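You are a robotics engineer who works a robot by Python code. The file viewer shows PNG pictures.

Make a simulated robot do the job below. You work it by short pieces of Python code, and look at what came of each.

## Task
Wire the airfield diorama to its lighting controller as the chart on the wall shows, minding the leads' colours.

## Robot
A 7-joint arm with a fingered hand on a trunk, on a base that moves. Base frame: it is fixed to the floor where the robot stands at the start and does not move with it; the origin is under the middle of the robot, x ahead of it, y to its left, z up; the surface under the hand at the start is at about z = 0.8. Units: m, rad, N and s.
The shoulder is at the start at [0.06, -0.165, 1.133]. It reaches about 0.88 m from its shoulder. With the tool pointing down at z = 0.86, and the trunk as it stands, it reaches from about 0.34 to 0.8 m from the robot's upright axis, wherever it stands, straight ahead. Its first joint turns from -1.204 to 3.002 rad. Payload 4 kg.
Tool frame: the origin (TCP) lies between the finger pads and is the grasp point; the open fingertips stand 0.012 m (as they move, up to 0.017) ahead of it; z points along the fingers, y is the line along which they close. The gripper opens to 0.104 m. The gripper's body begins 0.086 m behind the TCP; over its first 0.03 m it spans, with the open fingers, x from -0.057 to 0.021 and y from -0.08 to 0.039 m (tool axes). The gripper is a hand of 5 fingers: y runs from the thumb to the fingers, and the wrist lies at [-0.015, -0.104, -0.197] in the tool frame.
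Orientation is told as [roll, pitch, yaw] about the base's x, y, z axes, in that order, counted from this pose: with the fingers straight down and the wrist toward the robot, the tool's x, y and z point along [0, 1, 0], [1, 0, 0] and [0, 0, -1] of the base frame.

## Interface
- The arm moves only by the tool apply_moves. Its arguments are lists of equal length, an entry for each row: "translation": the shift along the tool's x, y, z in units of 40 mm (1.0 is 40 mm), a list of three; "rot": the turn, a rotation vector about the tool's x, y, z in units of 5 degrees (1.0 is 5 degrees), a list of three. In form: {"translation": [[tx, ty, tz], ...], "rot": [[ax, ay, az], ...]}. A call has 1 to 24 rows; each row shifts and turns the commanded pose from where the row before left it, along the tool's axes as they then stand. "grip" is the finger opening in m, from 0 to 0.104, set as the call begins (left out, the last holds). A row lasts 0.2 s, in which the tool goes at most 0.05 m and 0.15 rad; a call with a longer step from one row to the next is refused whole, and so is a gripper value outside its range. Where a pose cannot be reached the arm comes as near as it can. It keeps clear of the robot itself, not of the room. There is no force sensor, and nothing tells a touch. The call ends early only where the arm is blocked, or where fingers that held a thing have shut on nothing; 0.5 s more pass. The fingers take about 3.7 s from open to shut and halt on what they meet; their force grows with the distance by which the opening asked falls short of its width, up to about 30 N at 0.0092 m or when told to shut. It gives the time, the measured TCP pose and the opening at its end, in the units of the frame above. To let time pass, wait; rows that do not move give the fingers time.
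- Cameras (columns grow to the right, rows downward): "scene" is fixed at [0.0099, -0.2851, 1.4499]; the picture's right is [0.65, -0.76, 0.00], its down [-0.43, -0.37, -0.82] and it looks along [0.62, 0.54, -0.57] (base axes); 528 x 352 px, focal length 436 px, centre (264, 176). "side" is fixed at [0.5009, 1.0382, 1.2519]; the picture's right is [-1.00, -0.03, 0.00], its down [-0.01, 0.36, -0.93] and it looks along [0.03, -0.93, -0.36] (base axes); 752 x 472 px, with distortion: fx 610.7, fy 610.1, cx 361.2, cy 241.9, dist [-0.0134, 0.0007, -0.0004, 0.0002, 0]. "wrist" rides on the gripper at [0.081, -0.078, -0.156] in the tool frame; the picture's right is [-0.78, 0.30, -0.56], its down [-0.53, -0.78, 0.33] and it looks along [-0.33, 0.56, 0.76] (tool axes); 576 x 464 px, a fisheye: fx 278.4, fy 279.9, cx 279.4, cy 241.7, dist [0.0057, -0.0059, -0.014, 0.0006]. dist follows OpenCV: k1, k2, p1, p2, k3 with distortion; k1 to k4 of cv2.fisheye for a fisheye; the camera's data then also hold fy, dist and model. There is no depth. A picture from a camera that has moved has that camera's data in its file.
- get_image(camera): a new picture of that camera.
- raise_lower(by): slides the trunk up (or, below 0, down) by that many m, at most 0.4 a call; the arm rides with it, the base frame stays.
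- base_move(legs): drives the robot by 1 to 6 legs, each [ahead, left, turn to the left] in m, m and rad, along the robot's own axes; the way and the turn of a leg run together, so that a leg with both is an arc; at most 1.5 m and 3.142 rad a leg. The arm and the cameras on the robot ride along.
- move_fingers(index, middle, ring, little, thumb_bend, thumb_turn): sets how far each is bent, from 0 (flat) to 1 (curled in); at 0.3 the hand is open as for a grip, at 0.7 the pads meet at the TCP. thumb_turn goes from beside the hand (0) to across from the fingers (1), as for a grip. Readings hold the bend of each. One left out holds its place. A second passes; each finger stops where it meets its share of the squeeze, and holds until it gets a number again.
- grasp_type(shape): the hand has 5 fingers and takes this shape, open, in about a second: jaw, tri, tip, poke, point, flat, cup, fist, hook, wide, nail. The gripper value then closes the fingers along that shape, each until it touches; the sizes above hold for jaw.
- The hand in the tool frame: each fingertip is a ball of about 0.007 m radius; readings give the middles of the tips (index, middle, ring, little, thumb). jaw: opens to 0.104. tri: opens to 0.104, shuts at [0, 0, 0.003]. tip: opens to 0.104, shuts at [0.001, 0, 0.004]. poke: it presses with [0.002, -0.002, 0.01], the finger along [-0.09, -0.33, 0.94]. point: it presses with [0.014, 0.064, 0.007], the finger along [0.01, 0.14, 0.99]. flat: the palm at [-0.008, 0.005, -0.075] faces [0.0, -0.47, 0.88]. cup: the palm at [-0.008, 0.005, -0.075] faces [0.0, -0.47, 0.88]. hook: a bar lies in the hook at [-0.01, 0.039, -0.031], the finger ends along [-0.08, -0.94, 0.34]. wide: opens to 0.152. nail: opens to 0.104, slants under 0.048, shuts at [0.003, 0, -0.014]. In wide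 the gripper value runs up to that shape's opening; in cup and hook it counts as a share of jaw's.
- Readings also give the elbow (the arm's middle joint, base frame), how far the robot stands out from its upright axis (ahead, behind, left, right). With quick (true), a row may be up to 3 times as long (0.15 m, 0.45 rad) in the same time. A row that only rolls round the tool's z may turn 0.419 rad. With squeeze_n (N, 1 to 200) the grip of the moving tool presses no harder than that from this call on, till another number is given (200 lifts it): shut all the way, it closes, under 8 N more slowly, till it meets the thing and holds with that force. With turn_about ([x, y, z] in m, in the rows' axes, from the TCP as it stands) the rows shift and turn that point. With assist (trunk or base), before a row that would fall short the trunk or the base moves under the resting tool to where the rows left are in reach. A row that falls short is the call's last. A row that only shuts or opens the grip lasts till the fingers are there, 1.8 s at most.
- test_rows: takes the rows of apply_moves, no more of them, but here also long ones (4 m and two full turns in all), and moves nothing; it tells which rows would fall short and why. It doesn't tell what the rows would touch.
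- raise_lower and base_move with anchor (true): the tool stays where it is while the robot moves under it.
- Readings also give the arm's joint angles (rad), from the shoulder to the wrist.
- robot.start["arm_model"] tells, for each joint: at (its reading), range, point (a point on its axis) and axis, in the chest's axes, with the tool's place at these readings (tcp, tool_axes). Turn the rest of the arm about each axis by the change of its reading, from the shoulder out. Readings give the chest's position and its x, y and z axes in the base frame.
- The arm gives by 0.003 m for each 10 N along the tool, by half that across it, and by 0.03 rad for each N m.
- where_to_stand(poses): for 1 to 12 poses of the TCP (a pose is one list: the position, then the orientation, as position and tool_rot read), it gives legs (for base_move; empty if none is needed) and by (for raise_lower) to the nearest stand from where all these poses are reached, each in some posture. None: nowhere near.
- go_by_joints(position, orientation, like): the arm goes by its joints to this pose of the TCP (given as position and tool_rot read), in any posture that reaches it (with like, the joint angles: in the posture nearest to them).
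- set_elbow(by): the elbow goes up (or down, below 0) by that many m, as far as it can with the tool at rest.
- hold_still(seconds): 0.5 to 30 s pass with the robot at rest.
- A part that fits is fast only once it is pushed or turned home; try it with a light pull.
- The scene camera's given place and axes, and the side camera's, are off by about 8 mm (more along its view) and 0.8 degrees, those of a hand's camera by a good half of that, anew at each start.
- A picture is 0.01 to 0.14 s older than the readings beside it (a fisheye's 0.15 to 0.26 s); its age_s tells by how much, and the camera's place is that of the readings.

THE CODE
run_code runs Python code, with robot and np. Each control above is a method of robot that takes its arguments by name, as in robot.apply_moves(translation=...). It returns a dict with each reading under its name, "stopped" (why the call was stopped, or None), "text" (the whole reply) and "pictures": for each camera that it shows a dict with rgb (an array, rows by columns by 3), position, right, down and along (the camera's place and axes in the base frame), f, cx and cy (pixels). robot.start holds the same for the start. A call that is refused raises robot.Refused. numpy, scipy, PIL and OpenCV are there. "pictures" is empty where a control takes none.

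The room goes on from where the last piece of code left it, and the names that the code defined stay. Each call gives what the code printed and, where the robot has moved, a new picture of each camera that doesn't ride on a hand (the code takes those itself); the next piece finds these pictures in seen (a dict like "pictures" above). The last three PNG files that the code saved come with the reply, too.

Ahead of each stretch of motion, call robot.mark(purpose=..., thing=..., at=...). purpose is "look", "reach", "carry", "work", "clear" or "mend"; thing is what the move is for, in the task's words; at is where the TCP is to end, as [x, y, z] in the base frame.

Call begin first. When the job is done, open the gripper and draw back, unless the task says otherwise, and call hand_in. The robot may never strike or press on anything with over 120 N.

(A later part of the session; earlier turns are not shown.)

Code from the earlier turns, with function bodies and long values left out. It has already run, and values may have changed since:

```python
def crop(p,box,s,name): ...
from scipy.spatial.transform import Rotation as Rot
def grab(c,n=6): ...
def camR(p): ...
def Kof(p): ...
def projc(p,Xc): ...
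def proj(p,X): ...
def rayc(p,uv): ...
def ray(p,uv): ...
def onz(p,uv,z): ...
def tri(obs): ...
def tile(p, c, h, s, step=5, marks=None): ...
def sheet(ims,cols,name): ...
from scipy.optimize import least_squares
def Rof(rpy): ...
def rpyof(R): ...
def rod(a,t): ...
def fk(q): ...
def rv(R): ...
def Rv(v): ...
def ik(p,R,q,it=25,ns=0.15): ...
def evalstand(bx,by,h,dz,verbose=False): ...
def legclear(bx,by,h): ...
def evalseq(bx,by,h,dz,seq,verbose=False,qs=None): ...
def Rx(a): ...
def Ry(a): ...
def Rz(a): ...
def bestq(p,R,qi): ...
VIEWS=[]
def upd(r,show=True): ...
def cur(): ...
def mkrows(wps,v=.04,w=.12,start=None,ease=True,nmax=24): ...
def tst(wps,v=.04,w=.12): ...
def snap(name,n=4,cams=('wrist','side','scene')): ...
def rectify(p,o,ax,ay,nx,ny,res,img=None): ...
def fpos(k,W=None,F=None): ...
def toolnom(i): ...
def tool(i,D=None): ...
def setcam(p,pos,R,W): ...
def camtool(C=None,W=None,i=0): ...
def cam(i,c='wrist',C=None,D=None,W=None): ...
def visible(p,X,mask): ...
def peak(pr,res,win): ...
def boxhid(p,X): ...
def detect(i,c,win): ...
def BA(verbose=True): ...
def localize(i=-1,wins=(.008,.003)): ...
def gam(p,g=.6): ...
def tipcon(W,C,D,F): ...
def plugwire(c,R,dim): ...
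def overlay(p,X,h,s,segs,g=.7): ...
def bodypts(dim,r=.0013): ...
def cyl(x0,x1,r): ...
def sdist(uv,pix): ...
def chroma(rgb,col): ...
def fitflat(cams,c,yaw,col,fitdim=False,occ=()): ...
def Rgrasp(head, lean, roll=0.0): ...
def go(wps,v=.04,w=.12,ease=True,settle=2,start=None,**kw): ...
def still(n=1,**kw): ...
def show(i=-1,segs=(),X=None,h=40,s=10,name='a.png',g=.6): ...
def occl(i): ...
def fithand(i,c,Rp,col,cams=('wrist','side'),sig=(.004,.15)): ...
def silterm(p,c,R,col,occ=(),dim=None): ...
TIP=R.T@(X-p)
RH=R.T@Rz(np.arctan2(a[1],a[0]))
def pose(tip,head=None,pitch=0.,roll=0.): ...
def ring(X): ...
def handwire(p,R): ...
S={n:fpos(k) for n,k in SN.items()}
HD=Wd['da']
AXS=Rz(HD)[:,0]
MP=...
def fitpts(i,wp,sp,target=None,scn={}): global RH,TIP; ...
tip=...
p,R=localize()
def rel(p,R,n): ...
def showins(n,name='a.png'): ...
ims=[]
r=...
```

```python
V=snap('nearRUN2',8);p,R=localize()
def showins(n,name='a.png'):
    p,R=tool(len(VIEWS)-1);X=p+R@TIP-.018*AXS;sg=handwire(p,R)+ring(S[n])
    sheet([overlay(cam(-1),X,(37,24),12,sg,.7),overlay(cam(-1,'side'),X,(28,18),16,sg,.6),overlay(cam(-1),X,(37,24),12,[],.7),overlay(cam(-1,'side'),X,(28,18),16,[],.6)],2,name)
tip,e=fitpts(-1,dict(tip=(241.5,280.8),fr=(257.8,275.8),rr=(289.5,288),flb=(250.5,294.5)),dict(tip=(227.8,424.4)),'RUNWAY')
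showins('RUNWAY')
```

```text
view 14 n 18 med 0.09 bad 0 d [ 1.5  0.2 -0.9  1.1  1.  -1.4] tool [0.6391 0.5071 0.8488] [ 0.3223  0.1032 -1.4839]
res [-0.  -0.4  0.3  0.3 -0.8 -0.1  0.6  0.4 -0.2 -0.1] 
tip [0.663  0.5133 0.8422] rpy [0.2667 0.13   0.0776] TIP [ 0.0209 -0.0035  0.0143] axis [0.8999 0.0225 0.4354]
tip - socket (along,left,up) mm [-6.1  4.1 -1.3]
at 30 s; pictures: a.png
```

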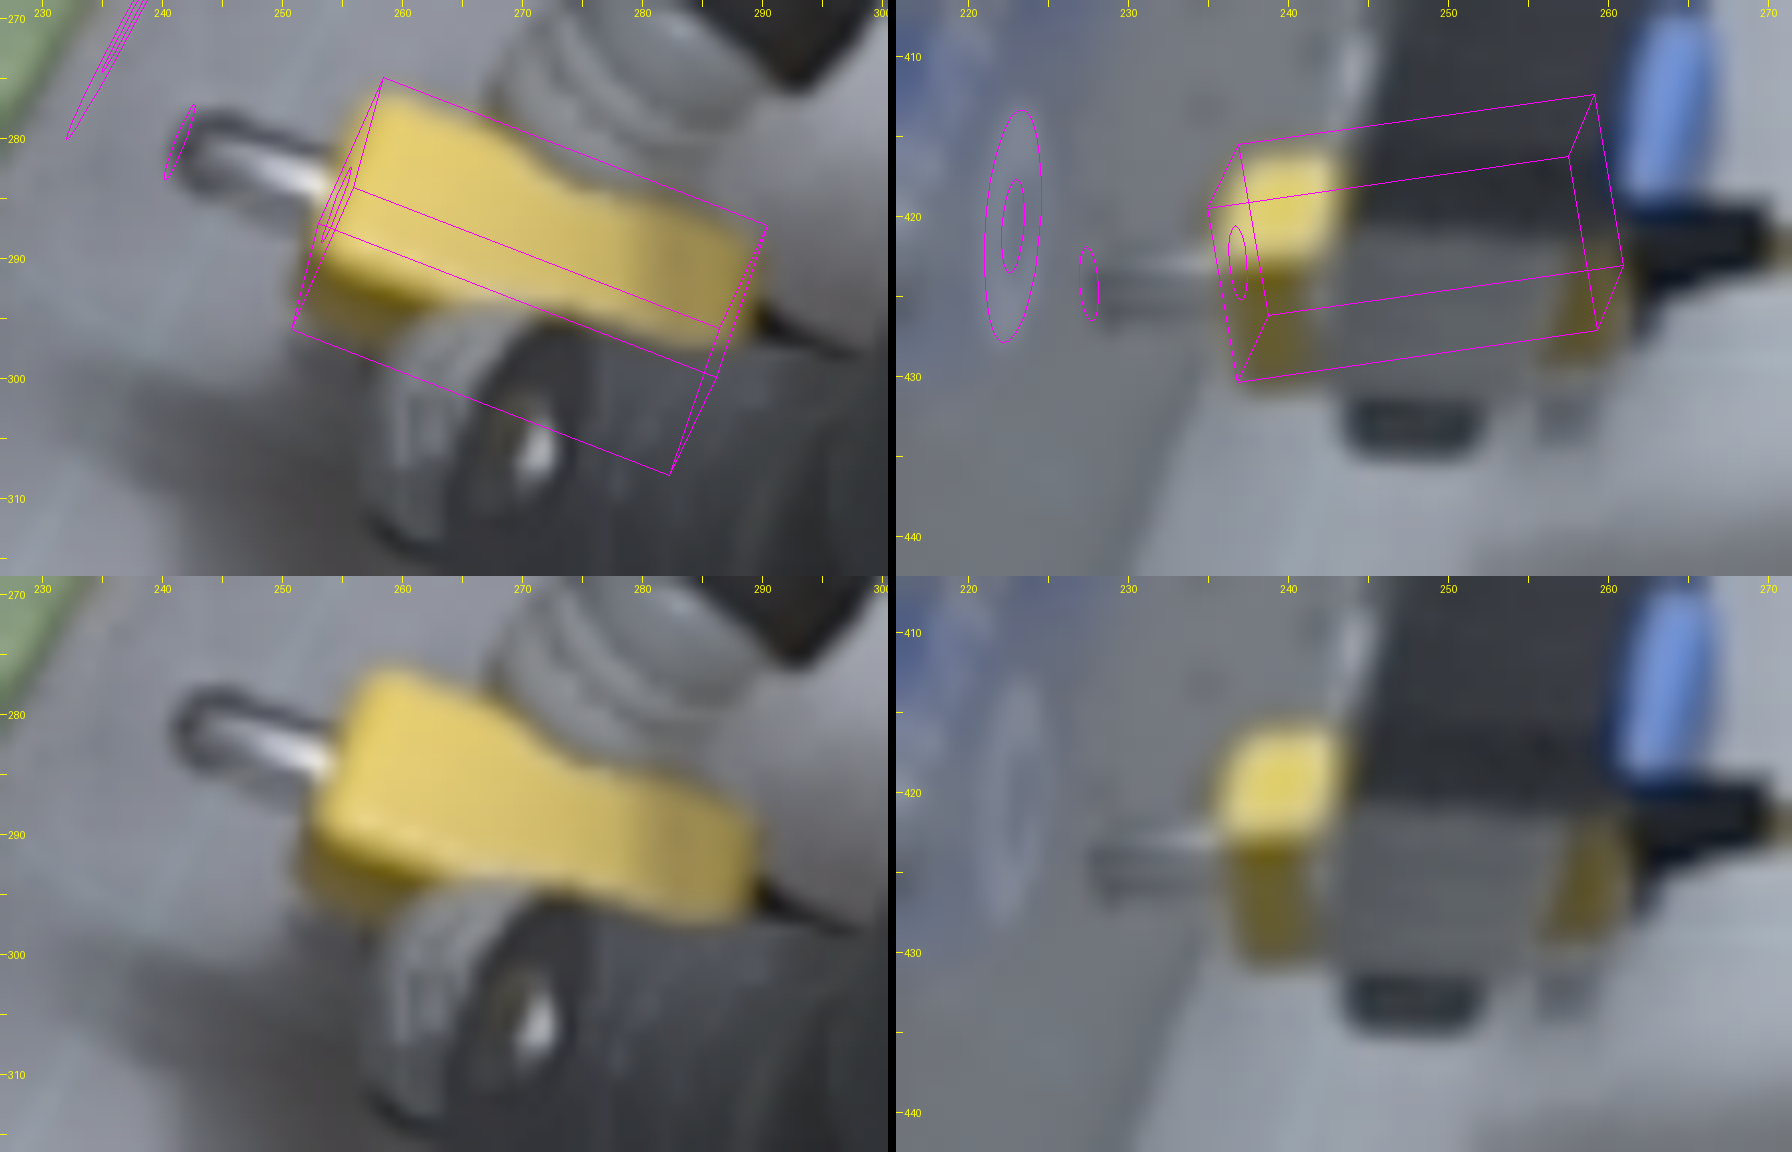

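```python
MP.update(tip=(.022,0,0),boot=(-.0217,0,0),fr=(.012,-.005,.0053),rr=(-.012,-.005,.0053),flb=(.012,.005,-.0053));DIM=[.025,.011,.012,.0095,.0024]
tip,e=fitpts(-1,dict(tip=(241.3,281),fr=(257.8,275.8),rr=(289.5,288),flb=(250.5,294.5)),dict(tip=(227.8,424.4),boot=(269.8,421.2)),'RUNWAY')
r=go([pose(S['RUNWAY']-.0025*AXS,None,0,e[0])],v=.003,w=.05,start=(p,R),settle=3);print(r['fingertips'])
V=snap('nearRUN3',8);p,R=localize();print(rel(p,R,'RUNWAY'))
showins('RUNWAY')
```

```text
res [-0.  -0.4  0.3  0.4  0.  -0.2  0.4  0.2 -0.3  0.1 -0.8  0.1] 
tip [0.663  0.5135 0.842 ] rpy [0.2572 0.0091 0.1355] TIP [ 0.0209 -0.0036  0.0146] axis [ 0.9429 -0.0474  0.3296]
tip - socket (along,left,up) mm [-6.   4.3 -1.6]
stopped: None | t 32.2 pos [0.6414, 0.5061, 0.8508] rot [0.335, 0.108, -1.636] grip 0.0046 q [0.4, 0.0, -0.606, 1.295, -0.33, -1.936, 2.618]
[[0.0013, 0.0072, 0.0038], [-0.0096, -0.0023, -0.059], [-0.0253, -0.0045, -0.0648], [-0.0368, -0.0052, -0.0711], [0.0006, -0.0141, 0.0033]]
view 15 n 18 med 0.09 bad 0 d [ 0.9  0.2 -0.   1.4  1.3 -1.9] tool [0.6418 0.507  0.8507] [ 0.3333  0.1092 -1.6383]
[-2.4  0.5  0.6]
at 32 s; pictures: scene, side, a.png
```

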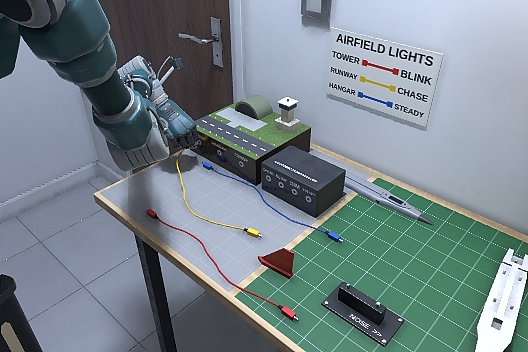

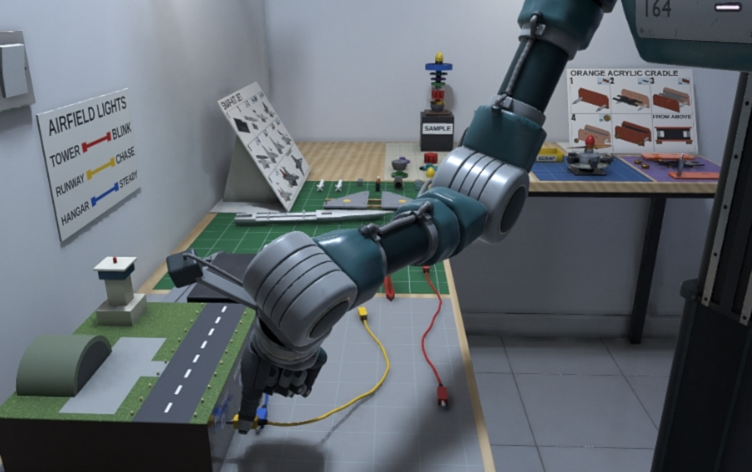

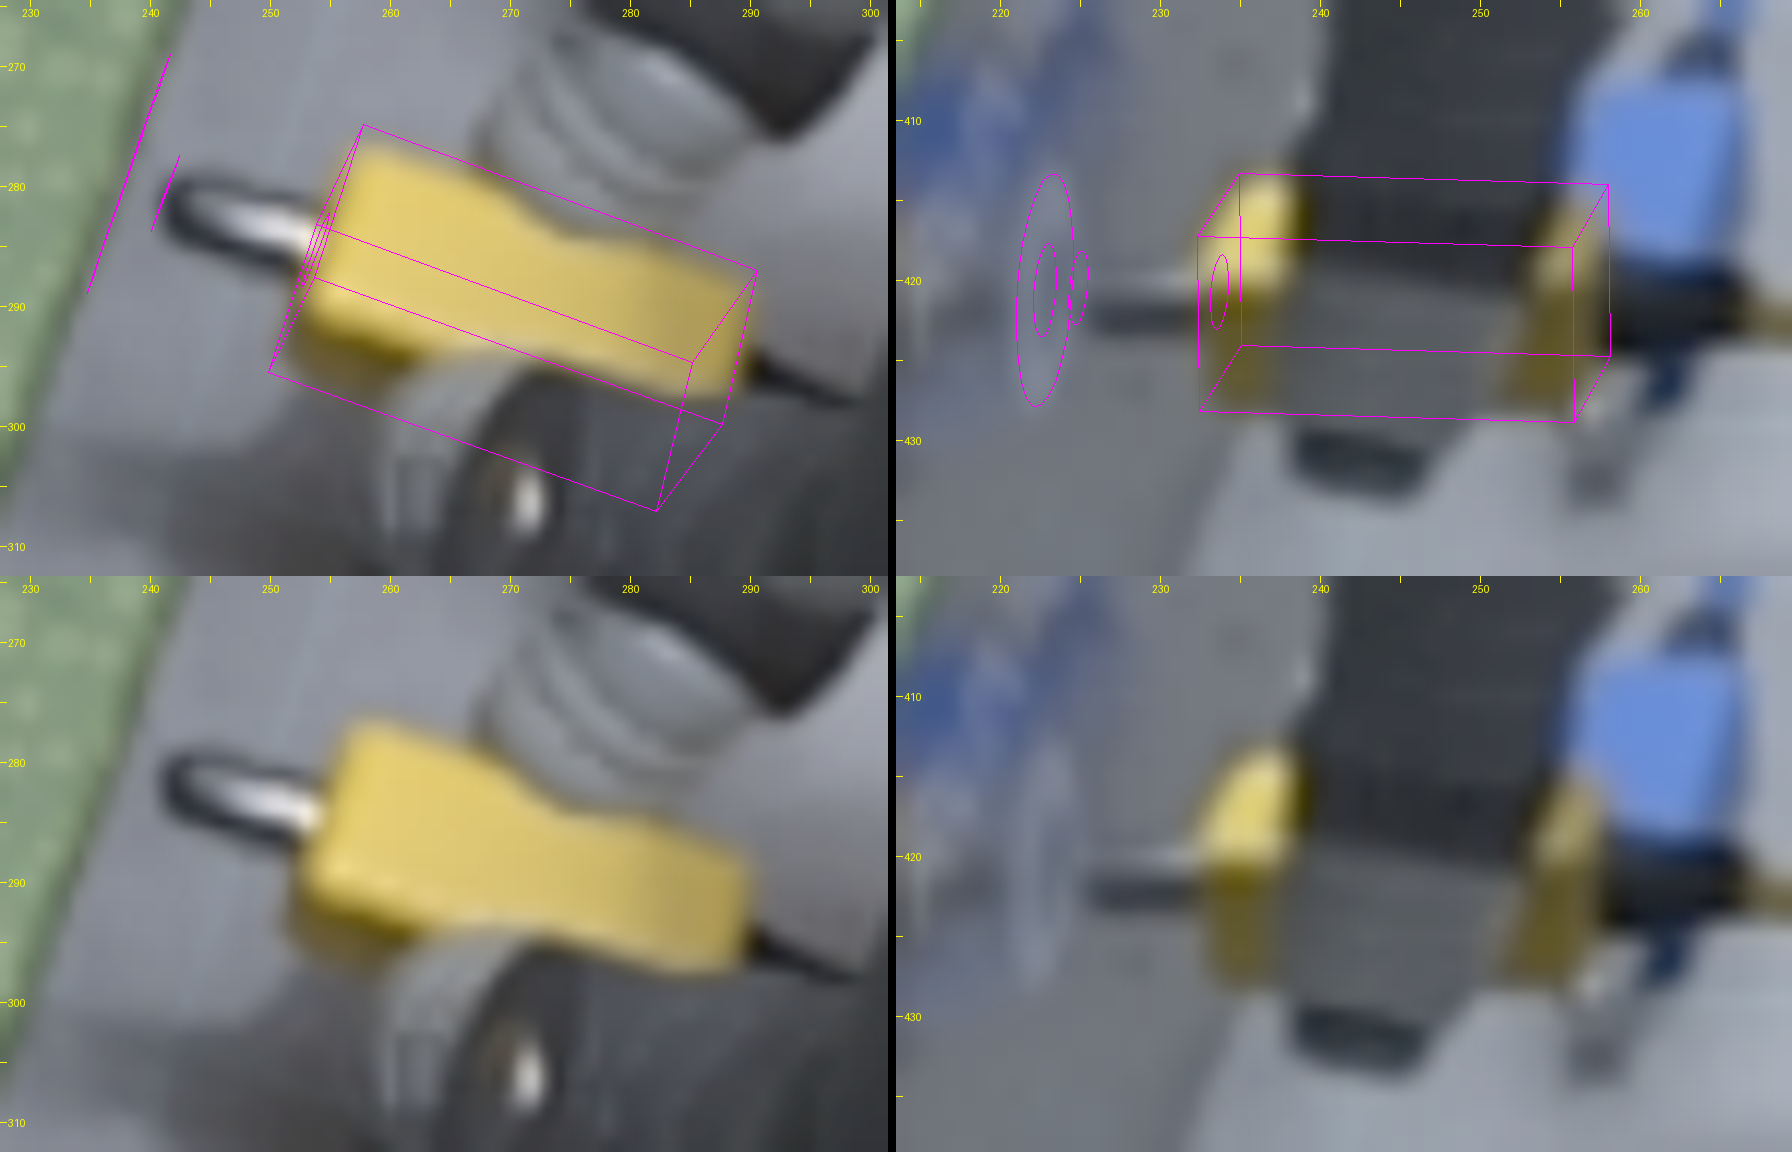

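```python
tip,e=fitpts(-1,dict(tip=(241.1,281.5),fr=(257.3,276.2),rr=(290,288),flb=(250.7,294.5)),dict(tip=(225.3,421),boot=(266.6,421.8)),'RUNWAY')
robot.mark(purpose='work',thing='yellow lead, left plug into RUNWAY',at=pose(S['RUNWAY']+.0095*AXS,None,0,e[0])[0].tolist())
r=go([pose(S['RUNWAY']-.001*AXS,None,0,e[0]),pose(S['RUNWAY']+.005*AXS,None,0,e[0])],v=.002,w=.03,start=(p,R),settle=2);print(r['fingertips'])
V=snap('halfRUN',8);p,R=localize();print(rel(p,R,'RUNWAY'))
showins('RUNWAY')
```

```text
res [ 0.1 -0.3  0.6  0.5 -0.5 -0.3  0.5  0.2 -0.3  0.1 -0.8  0. ] 
tip [0.6664 0.5098 0.8435] rpy [ 0.1595 -0.0051  0.0022] TIP [ 0.0205 -0.0037  0.0152] axis [ 0.9419 -0.0697  0.3287]
tip - socket (along,left,up) mm [-2.6  0.7 -0. ]
stopped: None | t 34.1 pos [0.6475, 0.5067, 0.851] rot [0.324, 0.101, -1.653] grip 0.0035 q [0.421, -0.009, -0.592, 1.258, -0.325, -1.936, 2.618]
[[0.0013, 0.0072, 0.0038], [-0.0091, -0.0019, -0.0571], [-0.0253, -0.0045, -0.0648], [-0.0368, -0.0052, -0.0711], [0.0, -0.0123, 0.0031]]
view 16 n 18 med 0.09 bad 0 d [ 0.2 -0.3  0.3  0.8  0.1 -2.3] tool [0.6474 0.5067 0.8513] [ 0.3241  0.102  -1.6553]
[3.1 0.1 0.2]
at 34 s; pictures: scene, side, a.png
```

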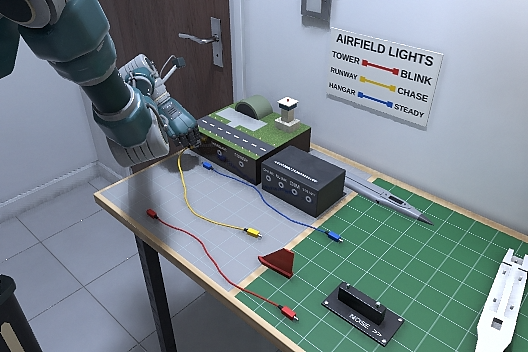

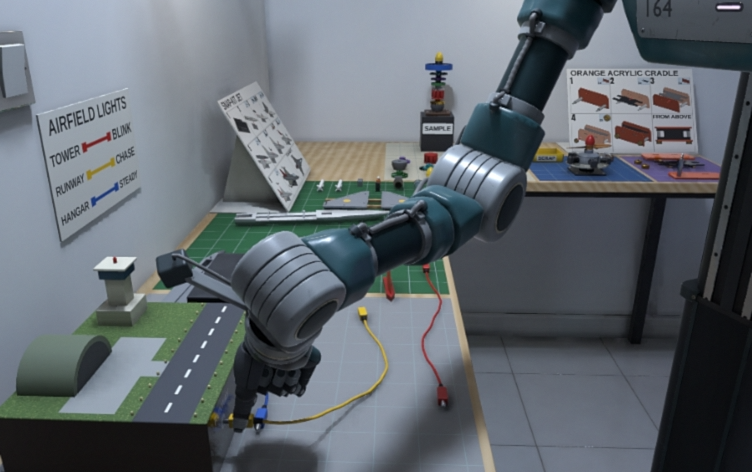

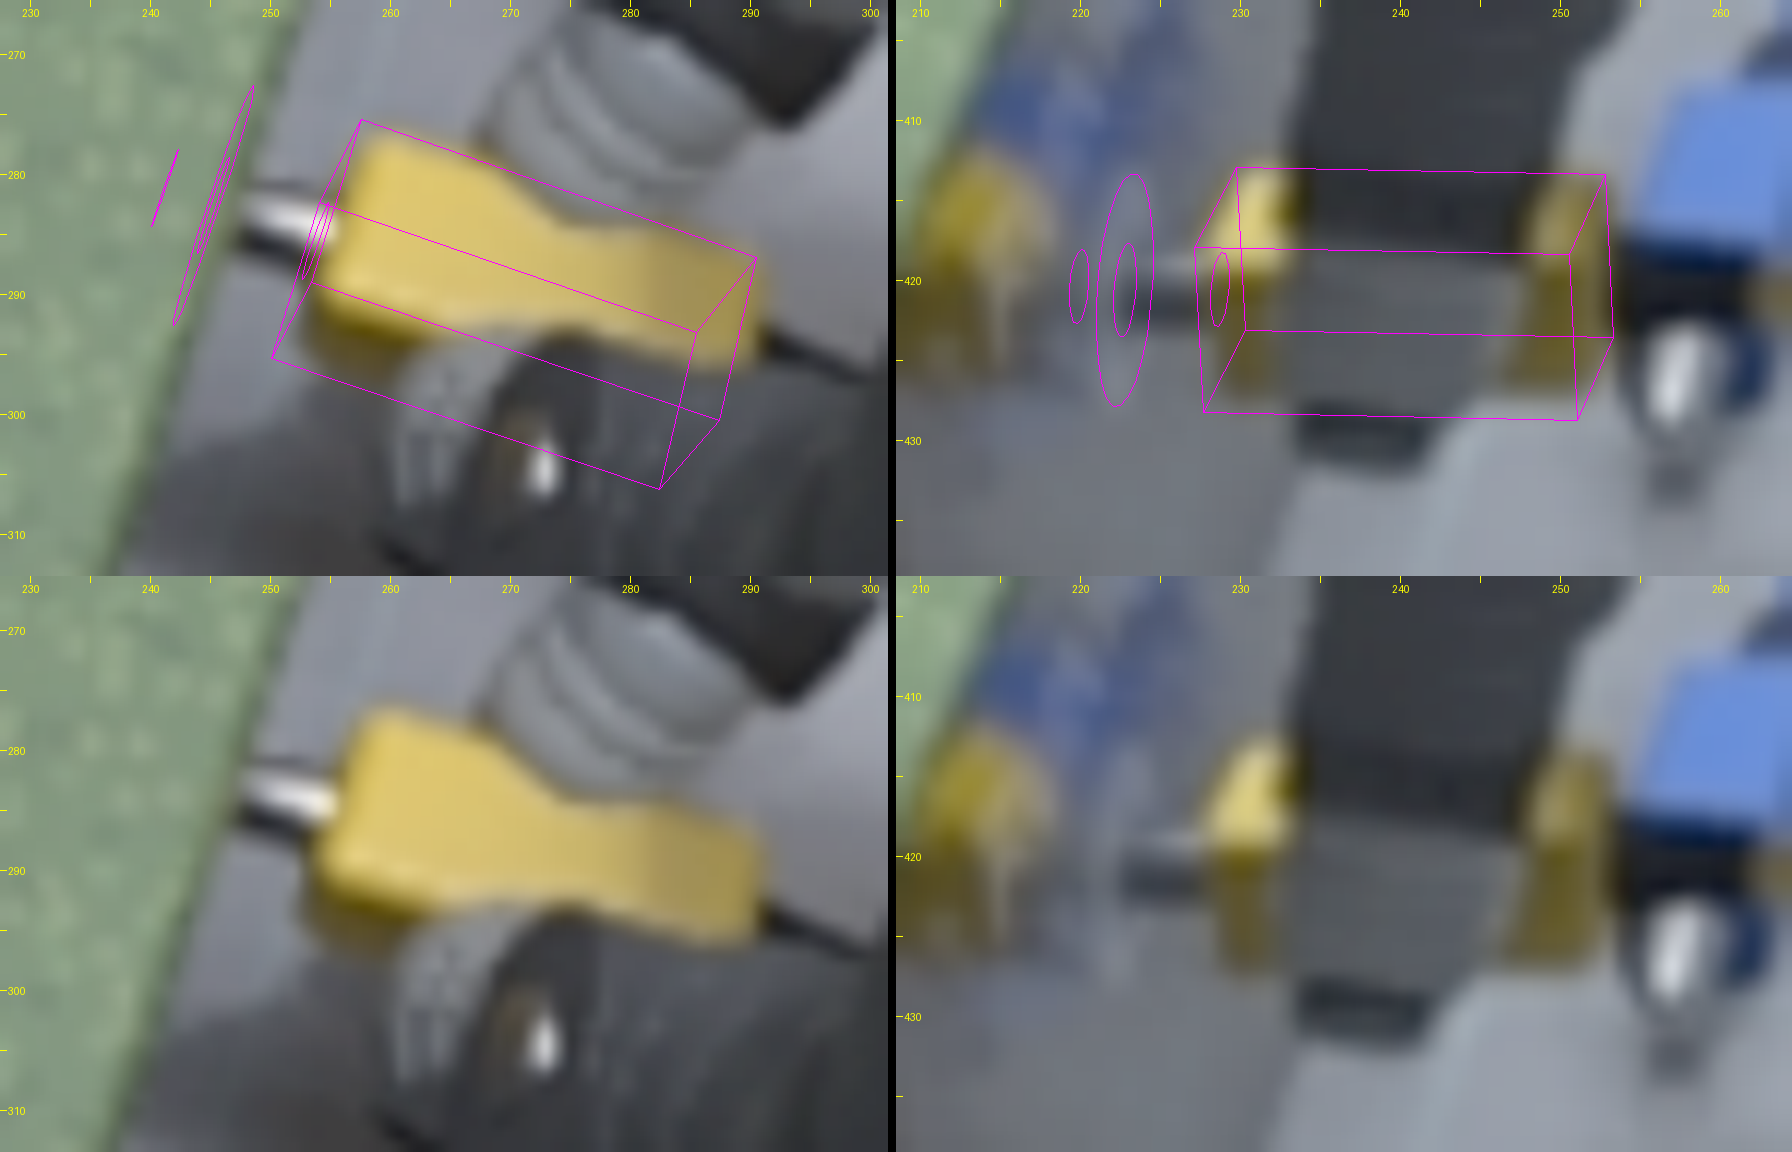

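```python
def shift(d,v=.002,settle=2,**kw):
    p,R=cur();return go([(p+np.array(d),R)],v=v,ease=False,settle=settle,**kw)
r=shift(.008*AXS);print(r['fingertips'])
V=snap('inRUN',8);p,R=localize();print(rel(p,R,'RUNWAY'))
showins('RUNWAY')
```

```text
stopped: None | t 35.4 pos [0.6506, 0.5063, 0.8522] rot [0.321, 0.098, -1.655] grip 0.0034 q [0.436, -0.012, -0.585, 1.232, -0.321, -1.927, 2.611]
[[0.0006, 0.0082, 0.0044], [-0.0091, -0.0019, -0.0571], [-0.0253, -0.0045, -0.0648], [-0.0368, -0.0052, -0.0711], [-0.0021, -0.0101, 0.0015]]
view 17 n 18 med 0.08 bad 0 d [ 1.2 -0.3 -0.7 -0.4 -0.  -1.5] tool [0.6516 0.506  0.851 ] [ 0.3206  0.0988 -1.6573]
[ 7.2 -0.6 -0.2]
at 35 s; pictures: scene, side, a.png
```

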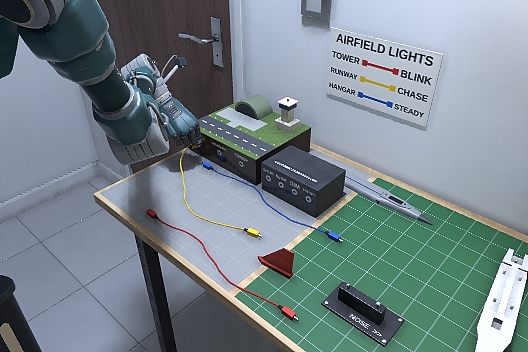

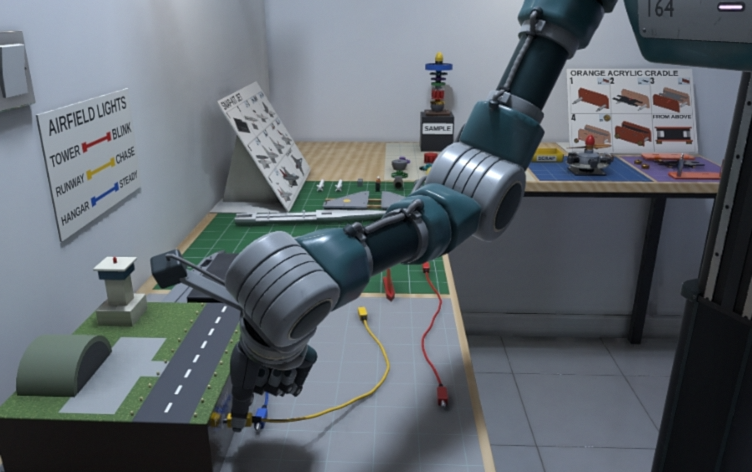

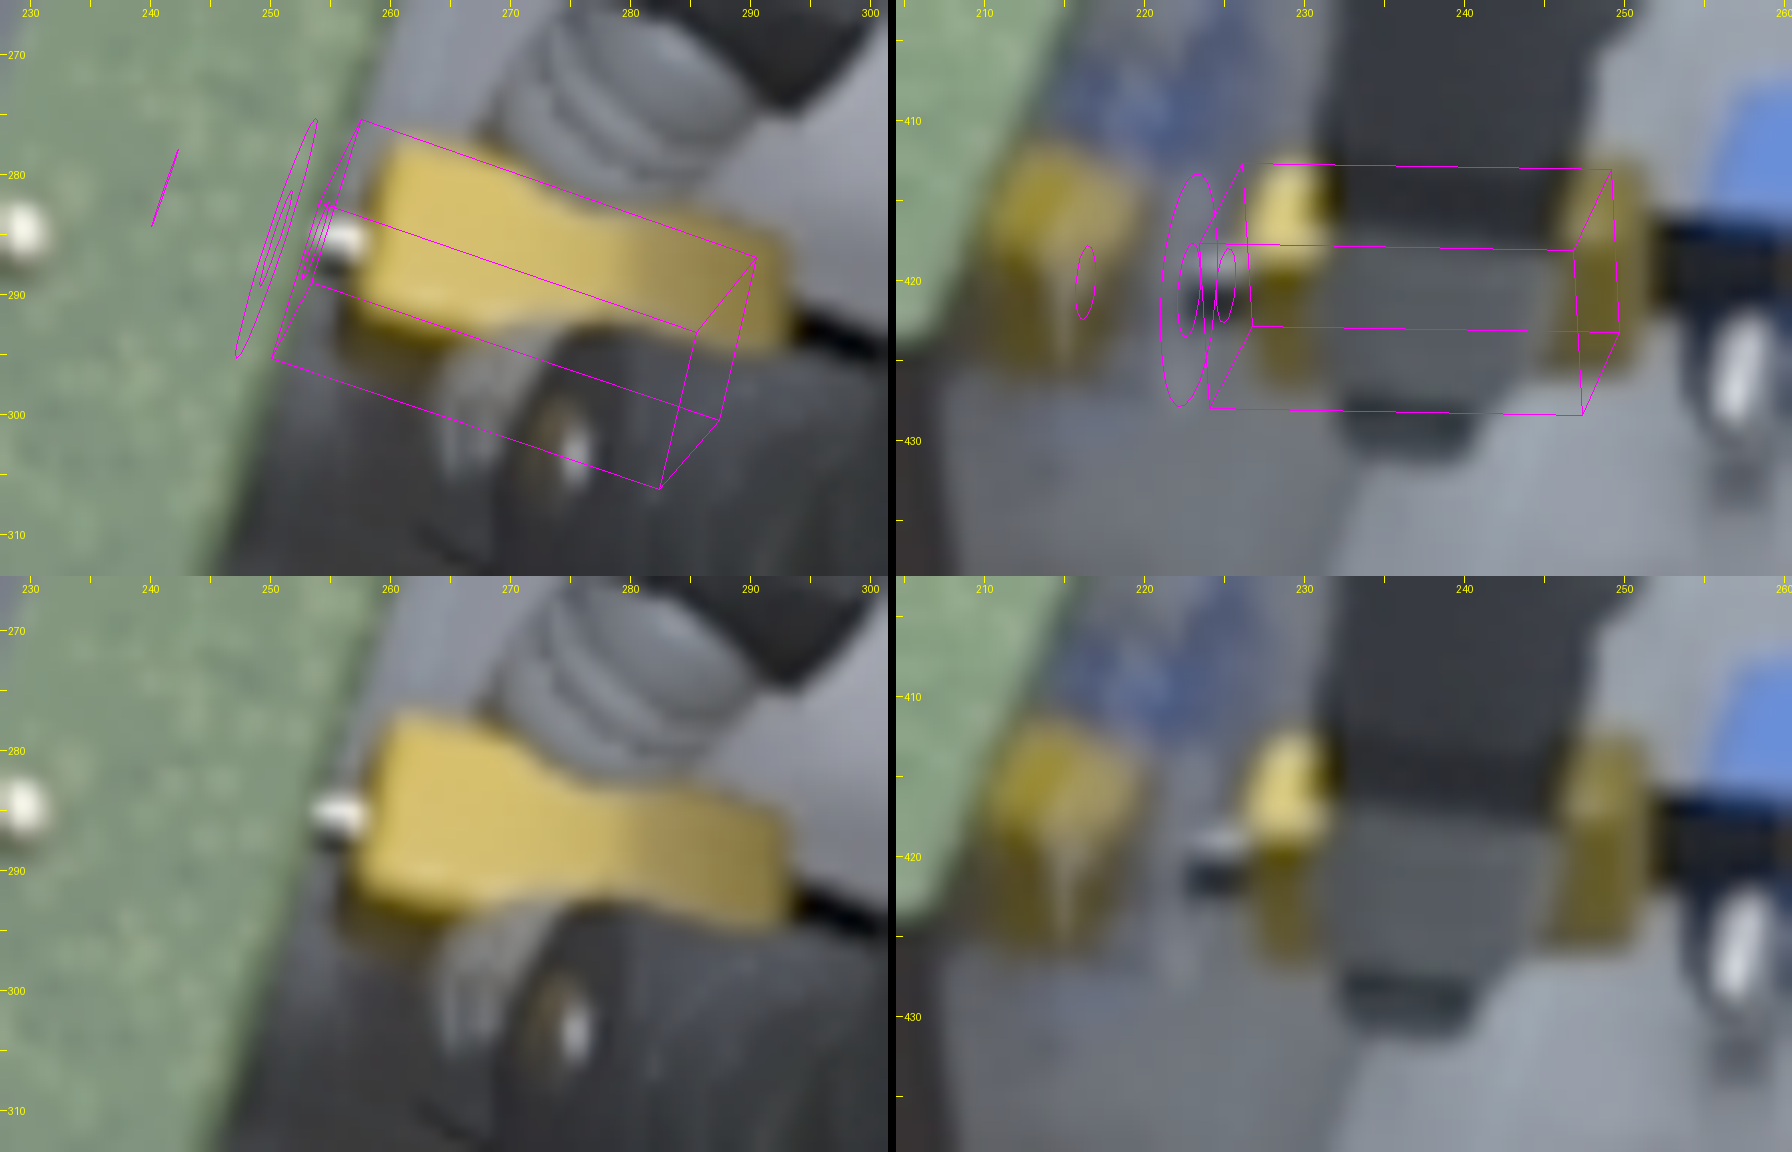

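```python
MP['mouth']=(.0175,0,0);MP['rear']=(-.014,0,0)
tip,e=fitpts(-1,dict(fr=(260.5,276.8),rr=(293.3,285.5),flb=(255,295)),dict(mouth=(222.7,420.4),rear=(252.7,419.3)),'RUNWAY')
showins('RUNWAY')
print(r['text'])
tile(gam(cam(-1,'side'),.6),(245,385),(70,60),8).save('b.png')
```

```text
res [ 0.3  0.1 -0.5  0.   0.2 -0.   0.2 -0.1 -0.3 -0.1] 
tip [0.6737 0.5082 0.843 ] rpy [0.1335 0.0219 0.0539] TIP [ 0.0181 -0.0034  0.0148] axis [ 0.9283 -0.137   0.3458]
tip - socket (along,left,up) mm [ 4.7 -0.7 -0.6]
t: 35.4
position: [0.6506, 0.5063, 0.8522]
tool_rot: [0.321, 0.098, -1.655]
grip_width: 0.0034
shape: tip
bend: [0.68, 1.0, 1.0, 1.0, 0.66, 1.0]
fingertips: [[0.0006, 0.0082, 0.0044], [-0.0091, -0.0019, -0.0571], [-0.0253, -0.0045, -0.0648], [-0.0368, -0.0052, -0.0711], [-0.0021, -0.0101, 0.0015]]
joint angles: [0.436, -0.012, -0.585, 1.232, -0.321, -1.927, 2.611]
elbow: [0.3906, 0.3401, 1.0494]
joints allow a turn about the tool's z of: [0.873, -6.283]
trunk travel left (down, up): [-0.848, 0.062]
robot x, y, heading: [0.1292, 0.3973, 0.389]
stands out: [0.544, 0.24, 0.24, 0.24]
chest position: [0.1318, 0.3959, 1.3527]
chest axes: [[0.924, 0.3825, -0.0001], [-0.3825, 0.924, 0.0006], [0.0003, -0.0005, 1.0]]
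at 35 s; pictures: a.png, b.png
```

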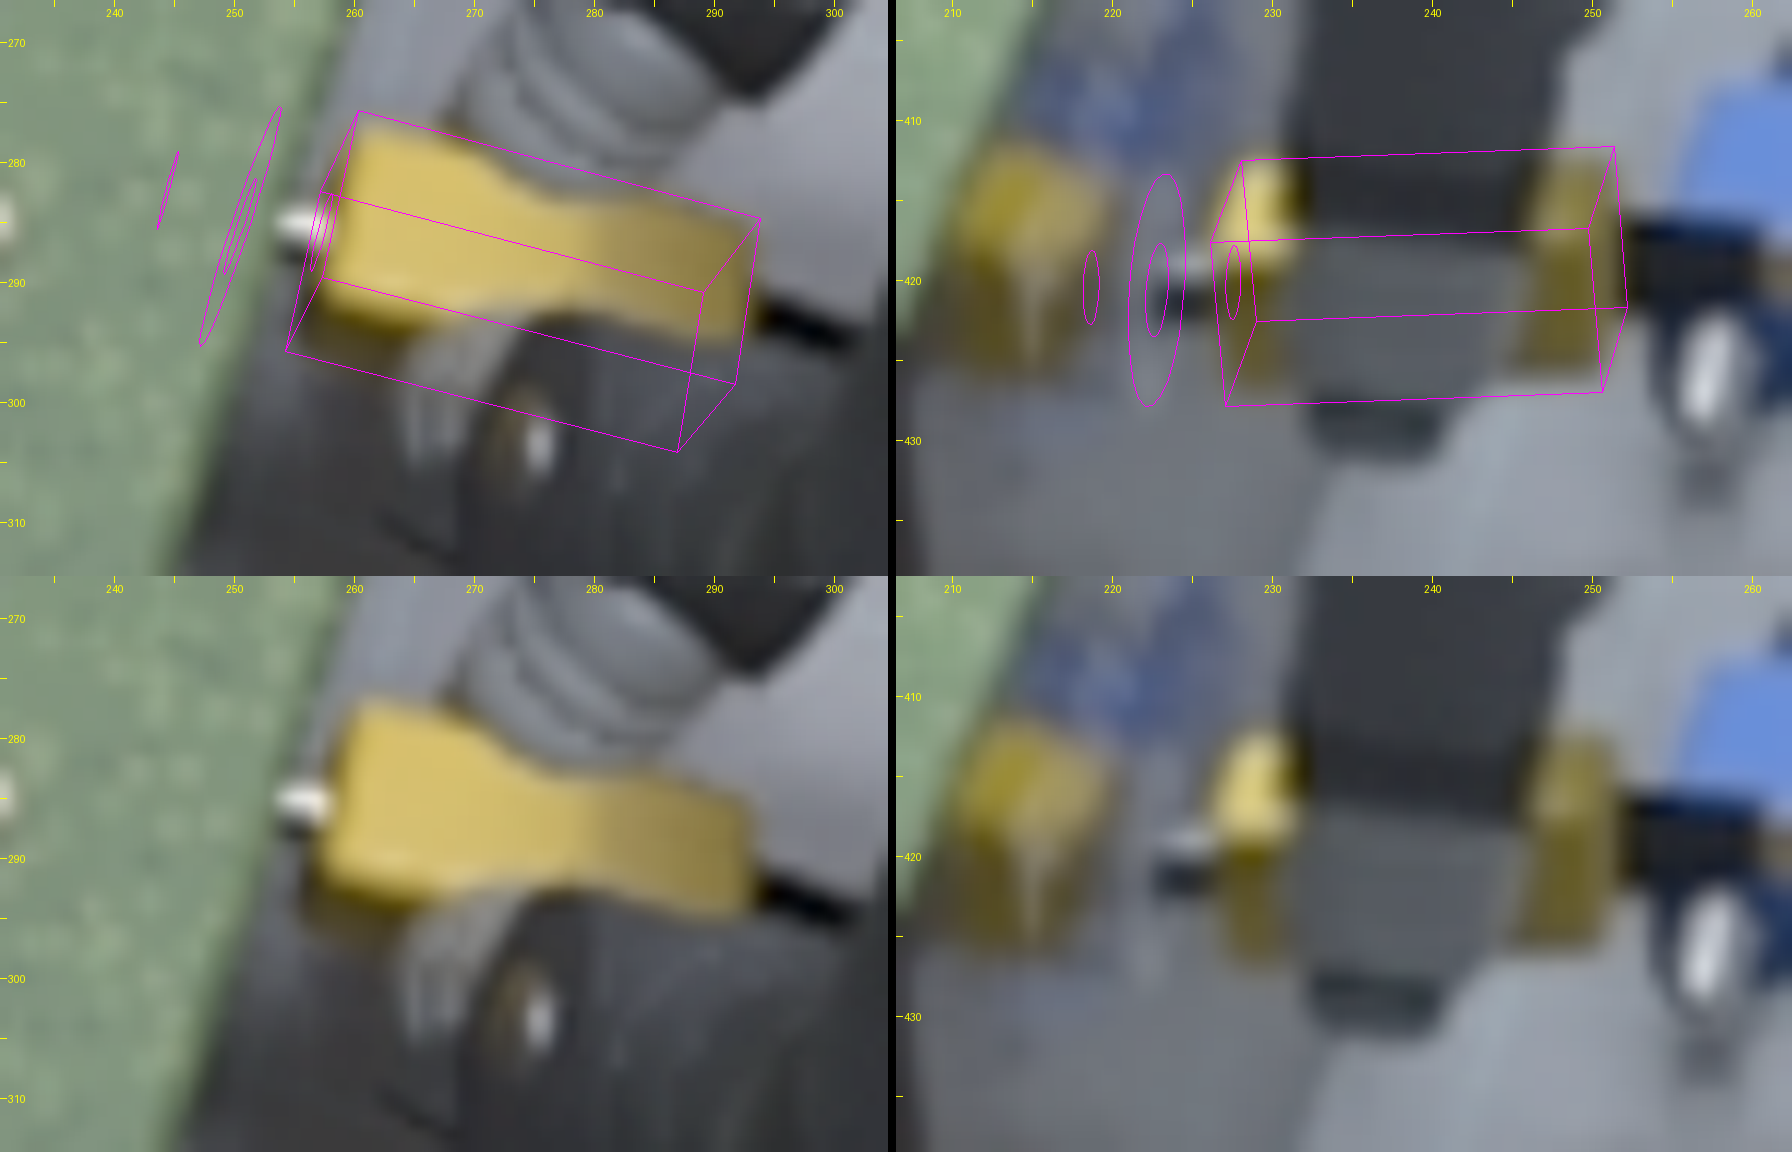

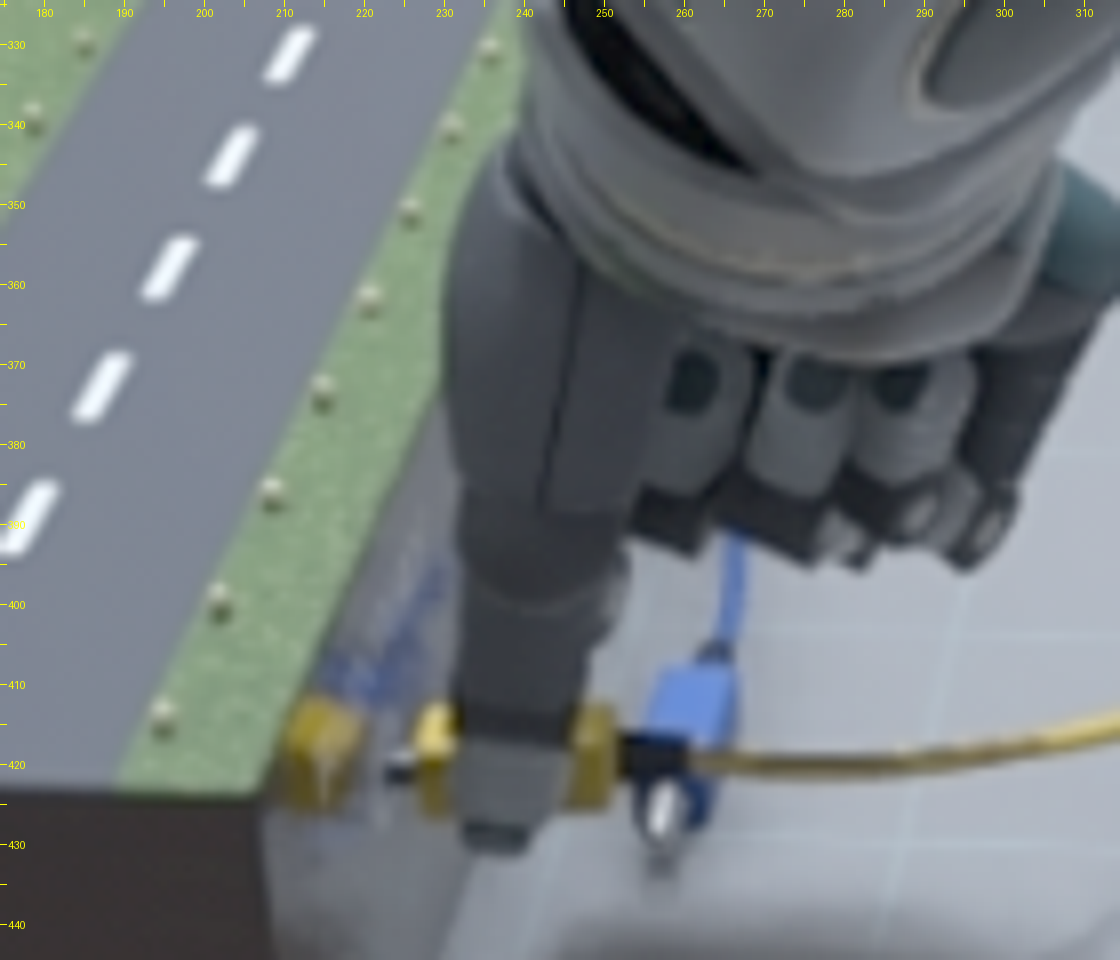

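```python
p,R=cur()
r=go([(p+[.001,.0018,-.0002],R),(p+[.006,.0018,-.0003],R)],v=.002,ease=False);print(r['fingertips'],r['chest position'])
V=snap('inRUN2',8);p,R=localize();print(rel(p,R,'RUNWAY'))
showins('RUNWAY')
```

```text
stopped: None | t 36.7 pos [0.6553, 0.5078, 0.8514] rot [0.316, 0.096, -1.656] grip 0.0034 q [0.459, -0.007, -0.6, 1.203, -0.291, -1.922, 2.623]
[[0.0014, 0.0092, 0.0041], [-0.0091, -0.0019, -0.0571], [-0.0253, -0.0045, -0.0648], [-0.0368, -0.0052, -0.0711], [-0.0017, -0.0109, 0.0018]] [0.1313, 0.3959, 1.3515]
view 18 n 17 med 0.07 bad 0 d [ 0.5  0.1 -0.5  0.6  0.6 -1.9] tool [0.6558 0.5078 0.8506] [ 0.3165  0.0972 -1.6584]
[ 8.9  1.1 -1. ]
at 37 s; pictures: scene, side, a.png
```

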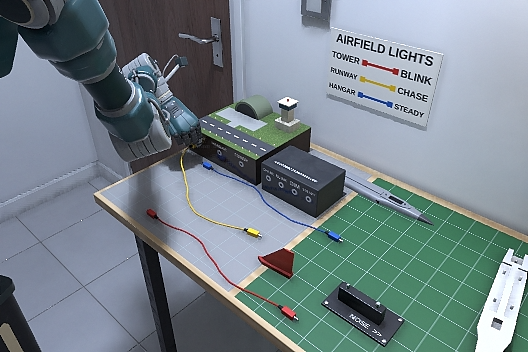

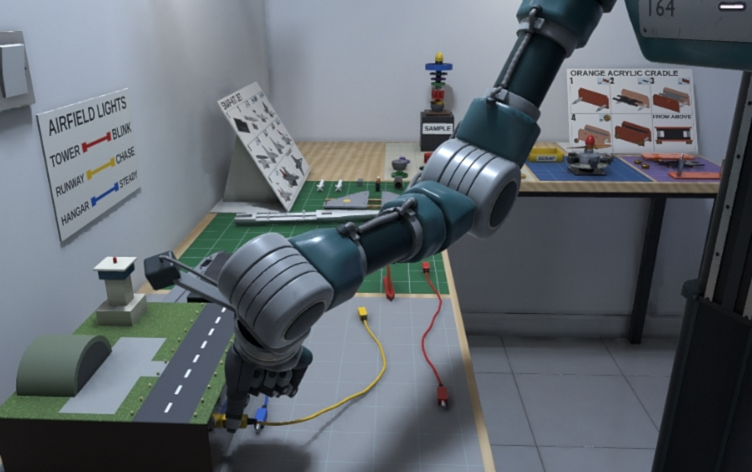

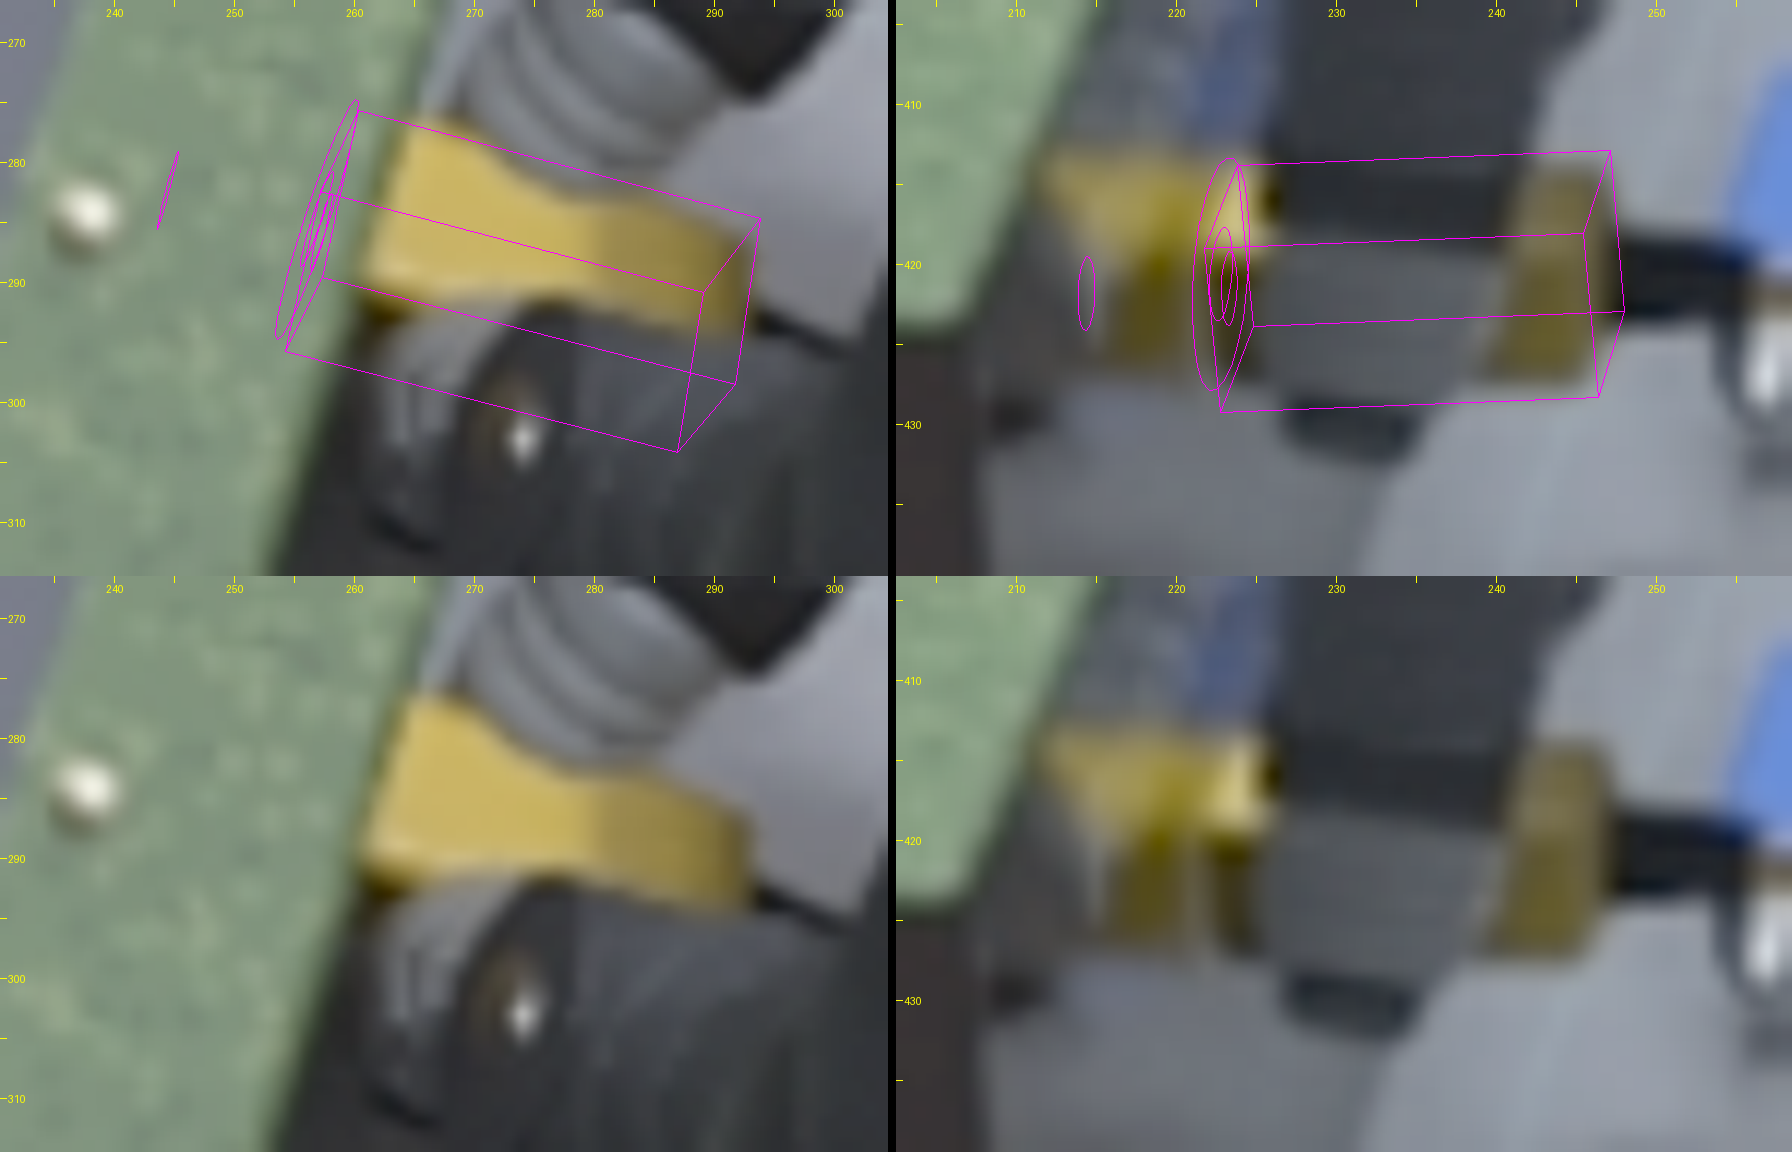

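```python
r=shift(-.0115*AXS,v=.003);print(r['fingertips'],r['chest position'])
V=snap('pullRUN',8);p,R=localize();print(rel(p,R,'RUNWAY'))
def seat(n,roll=0): return plugwire(S[n]-AXS*.0125,Rz(HD)@Rx(roll),DIM)[:12]
def cmp(n,idx,name='a.png',cams=('wrist','side')):
    X=S[n]-.012*AXS
    sheet([overlay(cam(i,c),X,*{'wrist':((37,24),12),'side':((28,18),16),'scene':((19,12),24)}[c],[],.65) for i in idx for c in cams],len(cams),name)
cmp('RUNWAY',[-2,-1])
```

```text
stopped: None | t 38.0 pos [0.652, 0.508, 0.8507] rot [0.327, 0.101, -1.652] grip 0.0034 q [0.436, -0.003, -0.606, 1.241, -0.305, -1.929, 2.63]
[[0.0014, 0.008, 0.004], [-0.0091, -0.0019, -0.0571], [-0.0253, -0.0045, -0.0648], [-0.0368, -0.0052, -0.0711], [0.0028, -0.0121, 0.0029]] [0.1355, 0.3965, 1.3525]
view 19 n 17 med 0.08 bad 0 d [ 0.8 -0.5 -0.1 -0.1  0.6 -2.5] tool [0.6529 0.5082 0.8502] [ 0.327   0.1014 -1.6543]
[ 6.1  1.6 -1.1]
at 38 s; pictures: scene, side, a.png
```

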